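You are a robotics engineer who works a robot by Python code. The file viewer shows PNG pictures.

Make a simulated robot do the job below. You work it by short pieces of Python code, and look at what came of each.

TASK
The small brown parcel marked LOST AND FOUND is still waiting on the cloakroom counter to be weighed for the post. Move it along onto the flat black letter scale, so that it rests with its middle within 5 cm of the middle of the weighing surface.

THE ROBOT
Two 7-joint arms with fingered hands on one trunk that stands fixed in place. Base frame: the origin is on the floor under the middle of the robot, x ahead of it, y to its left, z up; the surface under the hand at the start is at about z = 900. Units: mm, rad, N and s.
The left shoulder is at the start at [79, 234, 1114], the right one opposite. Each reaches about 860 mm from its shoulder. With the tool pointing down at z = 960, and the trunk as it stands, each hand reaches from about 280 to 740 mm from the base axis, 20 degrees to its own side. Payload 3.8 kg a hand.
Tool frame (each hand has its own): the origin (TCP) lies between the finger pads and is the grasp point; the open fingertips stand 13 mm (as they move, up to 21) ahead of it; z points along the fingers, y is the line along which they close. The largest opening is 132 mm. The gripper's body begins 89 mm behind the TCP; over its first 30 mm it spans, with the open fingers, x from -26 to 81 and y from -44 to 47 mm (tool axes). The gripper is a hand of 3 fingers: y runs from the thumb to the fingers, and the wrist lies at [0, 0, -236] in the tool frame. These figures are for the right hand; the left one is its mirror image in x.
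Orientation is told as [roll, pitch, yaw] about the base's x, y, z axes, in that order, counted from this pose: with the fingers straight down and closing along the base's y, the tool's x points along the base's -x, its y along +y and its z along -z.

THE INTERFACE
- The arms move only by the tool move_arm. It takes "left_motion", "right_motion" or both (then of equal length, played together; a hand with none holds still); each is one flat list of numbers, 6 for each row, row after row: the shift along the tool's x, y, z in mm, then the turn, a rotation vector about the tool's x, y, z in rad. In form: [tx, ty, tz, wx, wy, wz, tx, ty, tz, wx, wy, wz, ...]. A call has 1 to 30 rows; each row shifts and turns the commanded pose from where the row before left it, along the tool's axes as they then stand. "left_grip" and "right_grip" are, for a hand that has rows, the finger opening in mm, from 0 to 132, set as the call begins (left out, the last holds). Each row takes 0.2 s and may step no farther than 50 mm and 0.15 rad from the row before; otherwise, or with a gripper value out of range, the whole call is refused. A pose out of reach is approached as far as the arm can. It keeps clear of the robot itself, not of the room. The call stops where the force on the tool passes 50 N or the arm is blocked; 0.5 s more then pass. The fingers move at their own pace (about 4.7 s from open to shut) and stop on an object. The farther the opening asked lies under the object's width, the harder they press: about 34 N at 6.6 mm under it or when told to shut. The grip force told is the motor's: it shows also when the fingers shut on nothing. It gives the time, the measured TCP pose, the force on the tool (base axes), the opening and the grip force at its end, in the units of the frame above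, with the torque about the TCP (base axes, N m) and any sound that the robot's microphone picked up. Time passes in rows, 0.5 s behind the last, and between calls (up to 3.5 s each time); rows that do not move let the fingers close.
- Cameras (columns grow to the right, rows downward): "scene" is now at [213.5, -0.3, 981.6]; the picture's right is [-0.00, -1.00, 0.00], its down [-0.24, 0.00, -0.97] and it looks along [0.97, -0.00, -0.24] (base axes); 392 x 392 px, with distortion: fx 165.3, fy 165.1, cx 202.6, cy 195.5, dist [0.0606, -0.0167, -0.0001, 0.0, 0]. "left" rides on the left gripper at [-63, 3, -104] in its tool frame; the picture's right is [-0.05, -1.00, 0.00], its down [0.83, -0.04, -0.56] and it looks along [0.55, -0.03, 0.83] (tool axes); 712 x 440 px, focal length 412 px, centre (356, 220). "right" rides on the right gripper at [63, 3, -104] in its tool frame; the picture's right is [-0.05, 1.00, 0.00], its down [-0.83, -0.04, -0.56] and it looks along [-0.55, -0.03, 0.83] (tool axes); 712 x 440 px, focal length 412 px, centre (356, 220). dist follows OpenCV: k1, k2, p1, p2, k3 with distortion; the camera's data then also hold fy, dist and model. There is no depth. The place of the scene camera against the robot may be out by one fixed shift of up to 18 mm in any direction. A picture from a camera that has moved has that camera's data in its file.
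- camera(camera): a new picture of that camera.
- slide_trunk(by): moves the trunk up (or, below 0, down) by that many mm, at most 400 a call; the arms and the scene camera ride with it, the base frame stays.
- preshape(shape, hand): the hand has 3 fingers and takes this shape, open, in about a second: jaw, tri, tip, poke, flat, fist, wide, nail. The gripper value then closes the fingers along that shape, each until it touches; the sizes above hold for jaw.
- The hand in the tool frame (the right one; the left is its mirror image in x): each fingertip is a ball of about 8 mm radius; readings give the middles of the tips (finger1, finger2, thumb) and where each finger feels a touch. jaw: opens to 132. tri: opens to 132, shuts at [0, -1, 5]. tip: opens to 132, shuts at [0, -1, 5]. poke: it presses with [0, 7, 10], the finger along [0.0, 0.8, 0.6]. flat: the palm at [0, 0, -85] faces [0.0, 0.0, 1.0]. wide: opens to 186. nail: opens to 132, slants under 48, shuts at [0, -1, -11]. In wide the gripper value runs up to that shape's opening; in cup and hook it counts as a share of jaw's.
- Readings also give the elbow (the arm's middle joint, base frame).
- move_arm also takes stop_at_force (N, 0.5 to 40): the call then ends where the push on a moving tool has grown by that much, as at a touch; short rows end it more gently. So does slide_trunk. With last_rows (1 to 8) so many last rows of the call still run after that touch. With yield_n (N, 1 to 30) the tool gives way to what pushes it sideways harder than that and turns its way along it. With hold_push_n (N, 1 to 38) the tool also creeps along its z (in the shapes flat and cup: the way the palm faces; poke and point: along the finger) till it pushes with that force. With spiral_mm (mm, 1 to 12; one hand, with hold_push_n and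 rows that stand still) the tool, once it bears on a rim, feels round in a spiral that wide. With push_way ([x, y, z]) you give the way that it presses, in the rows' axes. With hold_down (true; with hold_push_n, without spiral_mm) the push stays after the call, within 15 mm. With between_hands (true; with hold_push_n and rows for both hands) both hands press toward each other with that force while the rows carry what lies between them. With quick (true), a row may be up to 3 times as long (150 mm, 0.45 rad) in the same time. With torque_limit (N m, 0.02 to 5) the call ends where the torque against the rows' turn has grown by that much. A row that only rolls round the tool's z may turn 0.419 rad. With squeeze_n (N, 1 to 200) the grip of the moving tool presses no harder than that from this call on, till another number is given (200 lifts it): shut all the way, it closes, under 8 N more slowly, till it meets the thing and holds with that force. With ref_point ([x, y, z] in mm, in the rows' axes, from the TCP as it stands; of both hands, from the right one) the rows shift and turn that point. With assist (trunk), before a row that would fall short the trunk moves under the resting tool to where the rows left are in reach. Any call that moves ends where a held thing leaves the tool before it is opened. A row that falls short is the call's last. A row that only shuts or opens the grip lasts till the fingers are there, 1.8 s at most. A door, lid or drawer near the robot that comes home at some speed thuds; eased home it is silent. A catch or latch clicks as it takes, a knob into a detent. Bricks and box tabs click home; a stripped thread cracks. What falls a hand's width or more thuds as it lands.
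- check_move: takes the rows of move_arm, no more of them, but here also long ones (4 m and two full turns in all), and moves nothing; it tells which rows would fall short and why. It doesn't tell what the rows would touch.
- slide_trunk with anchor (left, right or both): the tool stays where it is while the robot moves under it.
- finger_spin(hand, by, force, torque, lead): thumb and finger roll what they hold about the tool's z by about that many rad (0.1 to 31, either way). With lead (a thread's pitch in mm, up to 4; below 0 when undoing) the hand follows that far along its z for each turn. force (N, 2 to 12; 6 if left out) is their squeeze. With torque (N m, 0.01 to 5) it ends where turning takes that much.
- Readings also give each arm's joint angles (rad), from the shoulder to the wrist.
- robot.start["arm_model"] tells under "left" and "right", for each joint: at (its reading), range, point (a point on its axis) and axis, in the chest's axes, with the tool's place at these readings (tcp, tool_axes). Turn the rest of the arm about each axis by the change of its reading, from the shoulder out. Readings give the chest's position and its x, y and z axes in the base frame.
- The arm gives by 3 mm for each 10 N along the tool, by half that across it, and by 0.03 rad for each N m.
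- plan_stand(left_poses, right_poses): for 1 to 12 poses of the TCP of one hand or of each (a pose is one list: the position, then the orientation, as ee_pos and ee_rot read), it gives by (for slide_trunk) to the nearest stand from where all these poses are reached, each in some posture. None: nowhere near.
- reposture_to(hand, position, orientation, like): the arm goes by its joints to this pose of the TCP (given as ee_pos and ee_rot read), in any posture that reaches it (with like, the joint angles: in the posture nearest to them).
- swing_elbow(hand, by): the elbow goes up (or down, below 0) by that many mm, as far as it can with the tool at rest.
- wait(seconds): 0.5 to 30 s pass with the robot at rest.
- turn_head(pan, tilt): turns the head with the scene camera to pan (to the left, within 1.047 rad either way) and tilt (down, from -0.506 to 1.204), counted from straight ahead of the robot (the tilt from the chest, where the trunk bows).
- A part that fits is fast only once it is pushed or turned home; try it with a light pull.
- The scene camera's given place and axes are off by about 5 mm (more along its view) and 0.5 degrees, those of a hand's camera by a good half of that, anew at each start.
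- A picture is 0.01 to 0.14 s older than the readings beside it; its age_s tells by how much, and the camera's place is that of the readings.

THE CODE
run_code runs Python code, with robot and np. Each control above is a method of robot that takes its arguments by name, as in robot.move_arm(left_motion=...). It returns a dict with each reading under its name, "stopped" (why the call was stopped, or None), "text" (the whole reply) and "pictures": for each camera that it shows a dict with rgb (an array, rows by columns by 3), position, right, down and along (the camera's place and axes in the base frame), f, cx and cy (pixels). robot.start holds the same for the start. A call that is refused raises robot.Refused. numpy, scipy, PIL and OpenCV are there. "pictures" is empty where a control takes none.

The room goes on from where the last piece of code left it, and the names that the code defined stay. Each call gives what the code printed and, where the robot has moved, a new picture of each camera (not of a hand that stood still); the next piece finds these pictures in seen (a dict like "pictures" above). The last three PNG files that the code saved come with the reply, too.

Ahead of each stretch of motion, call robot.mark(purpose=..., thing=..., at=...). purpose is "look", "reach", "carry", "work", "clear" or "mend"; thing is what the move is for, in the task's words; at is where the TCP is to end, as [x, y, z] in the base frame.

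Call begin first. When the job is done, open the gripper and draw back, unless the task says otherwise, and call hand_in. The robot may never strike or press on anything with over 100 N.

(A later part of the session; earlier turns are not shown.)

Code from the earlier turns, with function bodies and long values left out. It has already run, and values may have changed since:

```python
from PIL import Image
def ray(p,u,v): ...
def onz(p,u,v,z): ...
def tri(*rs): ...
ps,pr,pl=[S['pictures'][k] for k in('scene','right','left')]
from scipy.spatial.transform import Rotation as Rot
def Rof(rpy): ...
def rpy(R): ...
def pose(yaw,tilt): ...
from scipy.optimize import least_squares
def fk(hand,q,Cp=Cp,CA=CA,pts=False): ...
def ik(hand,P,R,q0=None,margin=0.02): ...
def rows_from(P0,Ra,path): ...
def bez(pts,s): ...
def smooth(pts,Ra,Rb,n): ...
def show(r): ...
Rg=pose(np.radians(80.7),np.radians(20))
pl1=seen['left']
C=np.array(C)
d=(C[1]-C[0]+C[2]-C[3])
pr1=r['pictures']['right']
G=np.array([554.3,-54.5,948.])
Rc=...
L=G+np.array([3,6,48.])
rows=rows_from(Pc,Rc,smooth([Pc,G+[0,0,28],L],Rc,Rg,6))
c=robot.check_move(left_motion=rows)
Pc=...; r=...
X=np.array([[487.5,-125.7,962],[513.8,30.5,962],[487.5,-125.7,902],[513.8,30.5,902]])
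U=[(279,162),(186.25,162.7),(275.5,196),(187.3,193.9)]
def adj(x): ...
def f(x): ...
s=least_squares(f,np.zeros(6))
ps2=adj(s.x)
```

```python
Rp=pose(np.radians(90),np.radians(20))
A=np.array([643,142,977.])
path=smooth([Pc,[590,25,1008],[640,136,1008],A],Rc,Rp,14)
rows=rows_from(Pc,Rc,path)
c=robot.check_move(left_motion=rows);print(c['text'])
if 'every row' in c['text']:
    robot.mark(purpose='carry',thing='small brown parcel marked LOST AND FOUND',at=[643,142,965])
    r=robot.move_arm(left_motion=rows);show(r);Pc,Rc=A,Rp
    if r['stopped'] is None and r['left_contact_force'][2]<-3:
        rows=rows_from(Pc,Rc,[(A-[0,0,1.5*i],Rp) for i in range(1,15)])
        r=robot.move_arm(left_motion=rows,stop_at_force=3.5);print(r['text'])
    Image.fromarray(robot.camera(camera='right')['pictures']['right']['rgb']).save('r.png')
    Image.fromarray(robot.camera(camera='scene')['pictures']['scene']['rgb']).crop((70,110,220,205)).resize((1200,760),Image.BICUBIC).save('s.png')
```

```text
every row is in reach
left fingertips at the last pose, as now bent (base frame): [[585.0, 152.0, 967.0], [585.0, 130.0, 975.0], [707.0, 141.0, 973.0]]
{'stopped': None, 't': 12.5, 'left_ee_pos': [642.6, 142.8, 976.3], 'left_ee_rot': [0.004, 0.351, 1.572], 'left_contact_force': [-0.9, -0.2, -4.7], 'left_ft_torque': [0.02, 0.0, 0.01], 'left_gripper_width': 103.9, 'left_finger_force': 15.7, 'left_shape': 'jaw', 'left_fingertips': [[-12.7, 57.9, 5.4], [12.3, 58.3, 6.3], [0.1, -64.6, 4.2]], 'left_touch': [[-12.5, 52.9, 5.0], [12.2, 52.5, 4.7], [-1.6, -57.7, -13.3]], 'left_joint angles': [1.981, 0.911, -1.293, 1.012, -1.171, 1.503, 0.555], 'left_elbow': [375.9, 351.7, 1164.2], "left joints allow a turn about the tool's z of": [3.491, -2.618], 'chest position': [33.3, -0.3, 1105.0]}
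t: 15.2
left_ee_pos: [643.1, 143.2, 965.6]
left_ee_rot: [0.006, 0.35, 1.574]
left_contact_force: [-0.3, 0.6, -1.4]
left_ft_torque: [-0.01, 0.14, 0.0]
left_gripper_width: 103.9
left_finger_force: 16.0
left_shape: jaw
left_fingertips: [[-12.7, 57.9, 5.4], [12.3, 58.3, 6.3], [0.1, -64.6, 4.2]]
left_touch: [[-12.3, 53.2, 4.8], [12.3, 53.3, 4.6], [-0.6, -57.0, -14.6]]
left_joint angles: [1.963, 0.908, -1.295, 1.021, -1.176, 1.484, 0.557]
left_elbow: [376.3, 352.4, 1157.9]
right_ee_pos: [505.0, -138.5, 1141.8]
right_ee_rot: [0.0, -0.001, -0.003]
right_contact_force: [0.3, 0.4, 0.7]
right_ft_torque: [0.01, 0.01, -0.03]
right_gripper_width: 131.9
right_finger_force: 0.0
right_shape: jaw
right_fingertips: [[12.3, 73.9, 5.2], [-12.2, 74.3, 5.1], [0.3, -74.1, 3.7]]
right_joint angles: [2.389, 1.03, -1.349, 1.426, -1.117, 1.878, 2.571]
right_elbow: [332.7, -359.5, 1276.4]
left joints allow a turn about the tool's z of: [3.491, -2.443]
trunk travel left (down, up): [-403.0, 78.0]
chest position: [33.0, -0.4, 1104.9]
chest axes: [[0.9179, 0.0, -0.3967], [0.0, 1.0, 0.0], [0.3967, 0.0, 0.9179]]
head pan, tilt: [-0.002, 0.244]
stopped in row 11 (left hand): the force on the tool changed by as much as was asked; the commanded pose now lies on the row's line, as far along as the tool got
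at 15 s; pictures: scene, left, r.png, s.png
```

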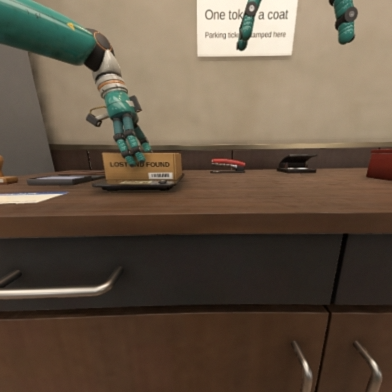

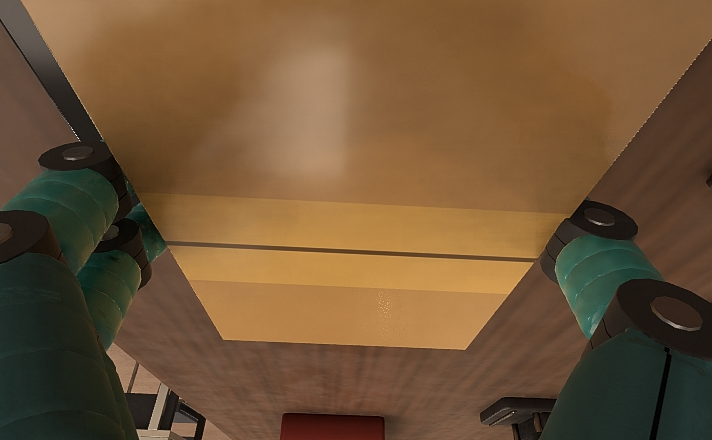

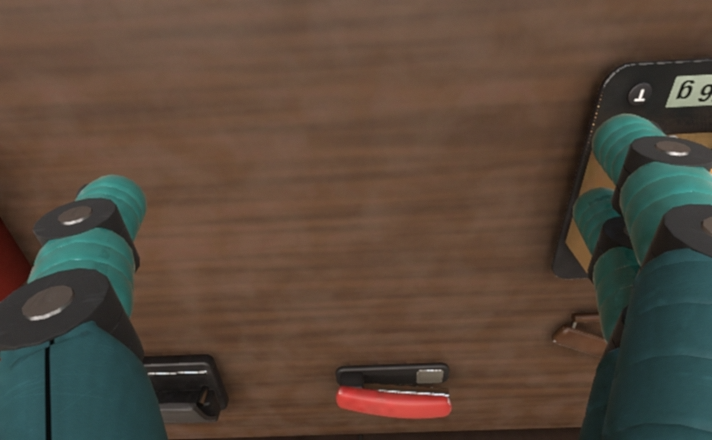

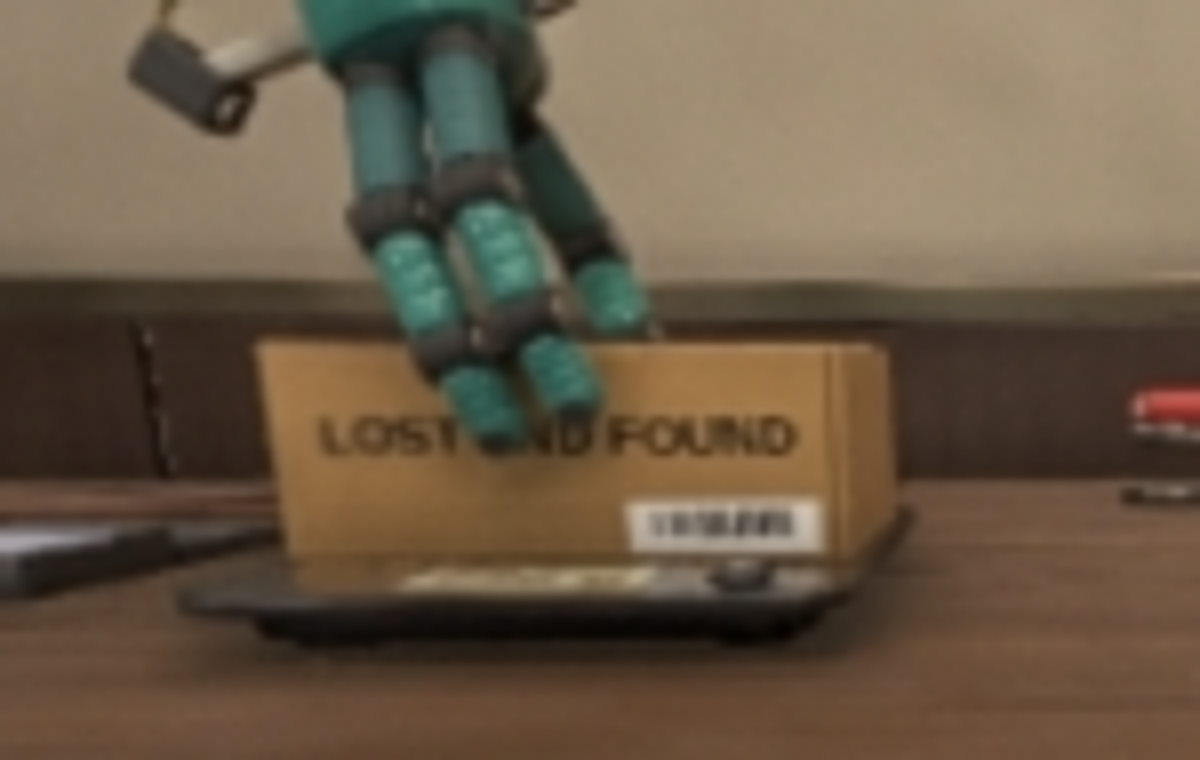

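```python
E=np.array([605,225,1075.])
Pc=np.array([643,142.5,965.6])
rows=rows_from(Pc,Rp,smooth([Pc,Pc+[0,12,50],Pc+[0,35,90],E],Rp,Rp,10))
c=robot.check_move(left_motion=rows);print(c['text'])
robot.mark(purpose='clear',thing='small brown parcel marked LOST AND FOUND',at=[float(x) for x in E])
r=robot.move_arm(left_motion=[0]*6,left_grip=132);show(r)
if 'every row' in c['text'] and r['left_gripper_width']>125:
    r=robot.move_arm(left_motion=rows);show(r)
pr2=robot.camera(camera='right')['pictures']['right'];Image.fromarray(pr2['rgb']).save('r.png')
ps3=robot.camera(camera='scene')['pictures']['scene']
Image.fromarray(ps3['rgb']).crop((70,110,220,205)).resize((1200,760),Image.BICUBIC).save('s.png')
```

```text
every row is in reach
left fingertips at the last pose, as now bent (base frame): [[547.0, 235.0, 1064.0], [547.0, 212.0, 1072.0], [669.0, 224.0, 1070.0]]
{'stopped': None, 't': 16.4, 'left_ee_pos': [643.1, 143.2, 965.5], 'left_ee_rot': [0.004, 0.351, 1.572], 'left_contact_force': [-0.1, -0.9, 0.3], 'left_mean force': [0.17, 0.01, -0.42], 'left_ft_torque': [0.02, 0.02, 0.01], 'left_gripper_width': 131.3, 'left_finger_force': 0.1, 'left_shape': 'jaw', 'left_fingertips': [[-11.6, 73.6, 5.1], [11.5, 74.0, 4.7], [-0.3, -75.6, 3.4]], 'left_joint angles': [1.962, 0.909, -1.293, 1.025, -1.178, 1.482, 0.557], 'left_elbow': [377.4, 353.3, 1154.9], "left joints allow a turn about the tool's z of": [3.491, -2.443], 'chest position': [32.9, -0.4, 1105.0]}
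{'stopped': None, 't': 18.7, 'left_ee_pos': [601.9, 227.7, 1074.4], 'left_ee_rot': [0.002, 0.351, 1.572], 'left_contact_force': [-0.4, -0.1, 0.4], 'left_ft_torque': [0.01, -0.01, -0.02], 'left_gripper_width': 131.4, 'left_finger_force': 0.1, 'left_shape': 'jaw', 'left_fingertips': [[-11.6, 73.6, 5.1], [11.5, 74.0, 4.7], [-0.3, -75.6, 3.4]], 'left_joint angles': [2.079, 1.134, -1.23, 1.098, -1.114, 1.707, 0.534], 'left_elbow': [335.3, 405.5, 1206.2], "left joints allow a turn about the tool's z of": [3.491, -2.618], 'chest position': [32.8, -0.2, 1105.0]}
at 19 s; pictures: scene, left, r.png, s.png
```

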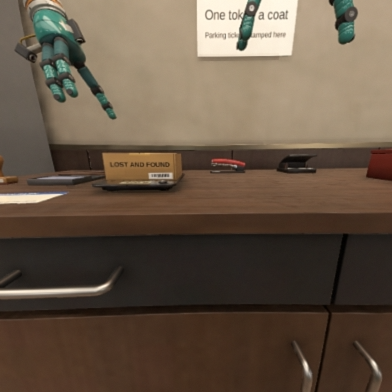

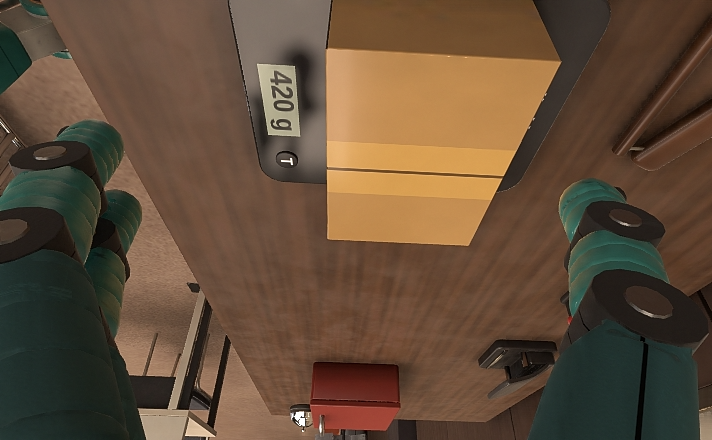

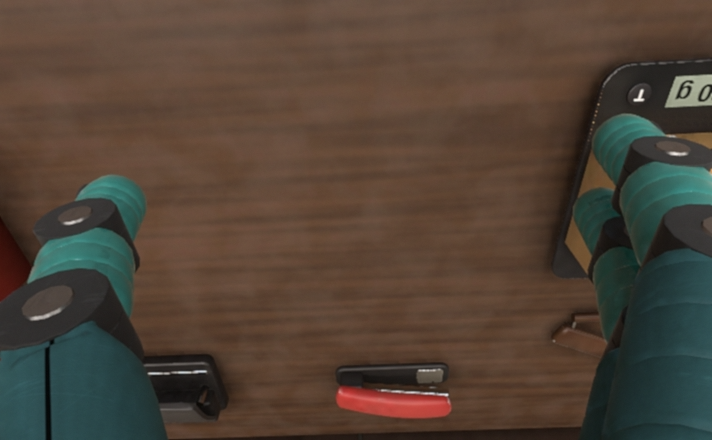

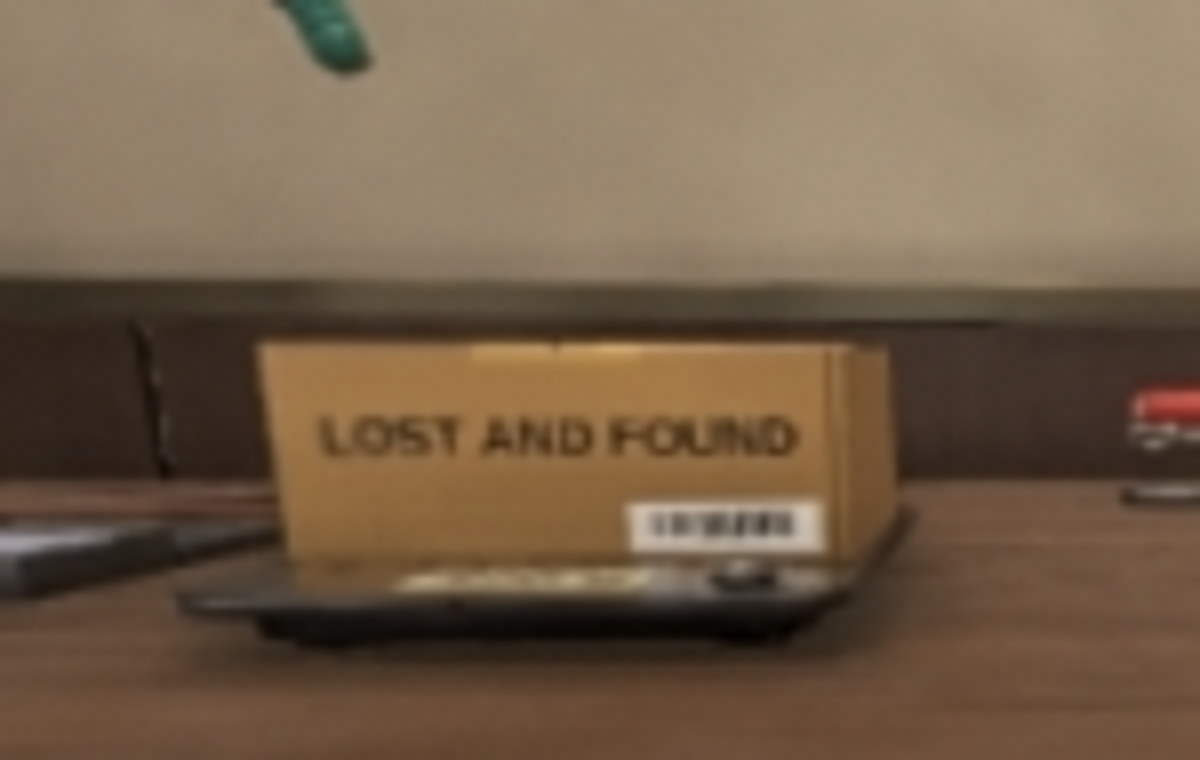

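```python
p=seen['left']
c=np.array([onz(p,*q,981) for q in[(327,48),(561,61),(469,245),(328,239)]]);print(c,c.mean(0))
near=onz(p,243,80,920);far=onz(p,570,97,920);rt=onz(p,305,182,920)
disp=np.mean([onz(p,*q,920) for q in[(257,64),(295,66),(300,137),(268,136)]],0)
print(near,far,rt,disp)
m=np.array([(near[0]+far[0])/2,disp[1]]);print(m,np.linalg.norm(c.mean(0)[:2]-m))
```

```text
[[590.3 217.  981. ]
 [696.  217.2 981. ]
 [696.3  63.1 981. ]
 [590.   62.8 981. ]] [643.1 140.  981. ]
[531.4 153.8 920. ] [747.8 154.6 920. ] [566.9  56.1 920. ] [554.  136.3 920. ]
[639.6 136.3] 5.161272725724053
at 19 s; pictures: none, as the robot has not moved
```

Request:
hand_in()

```text
Handed in.
```

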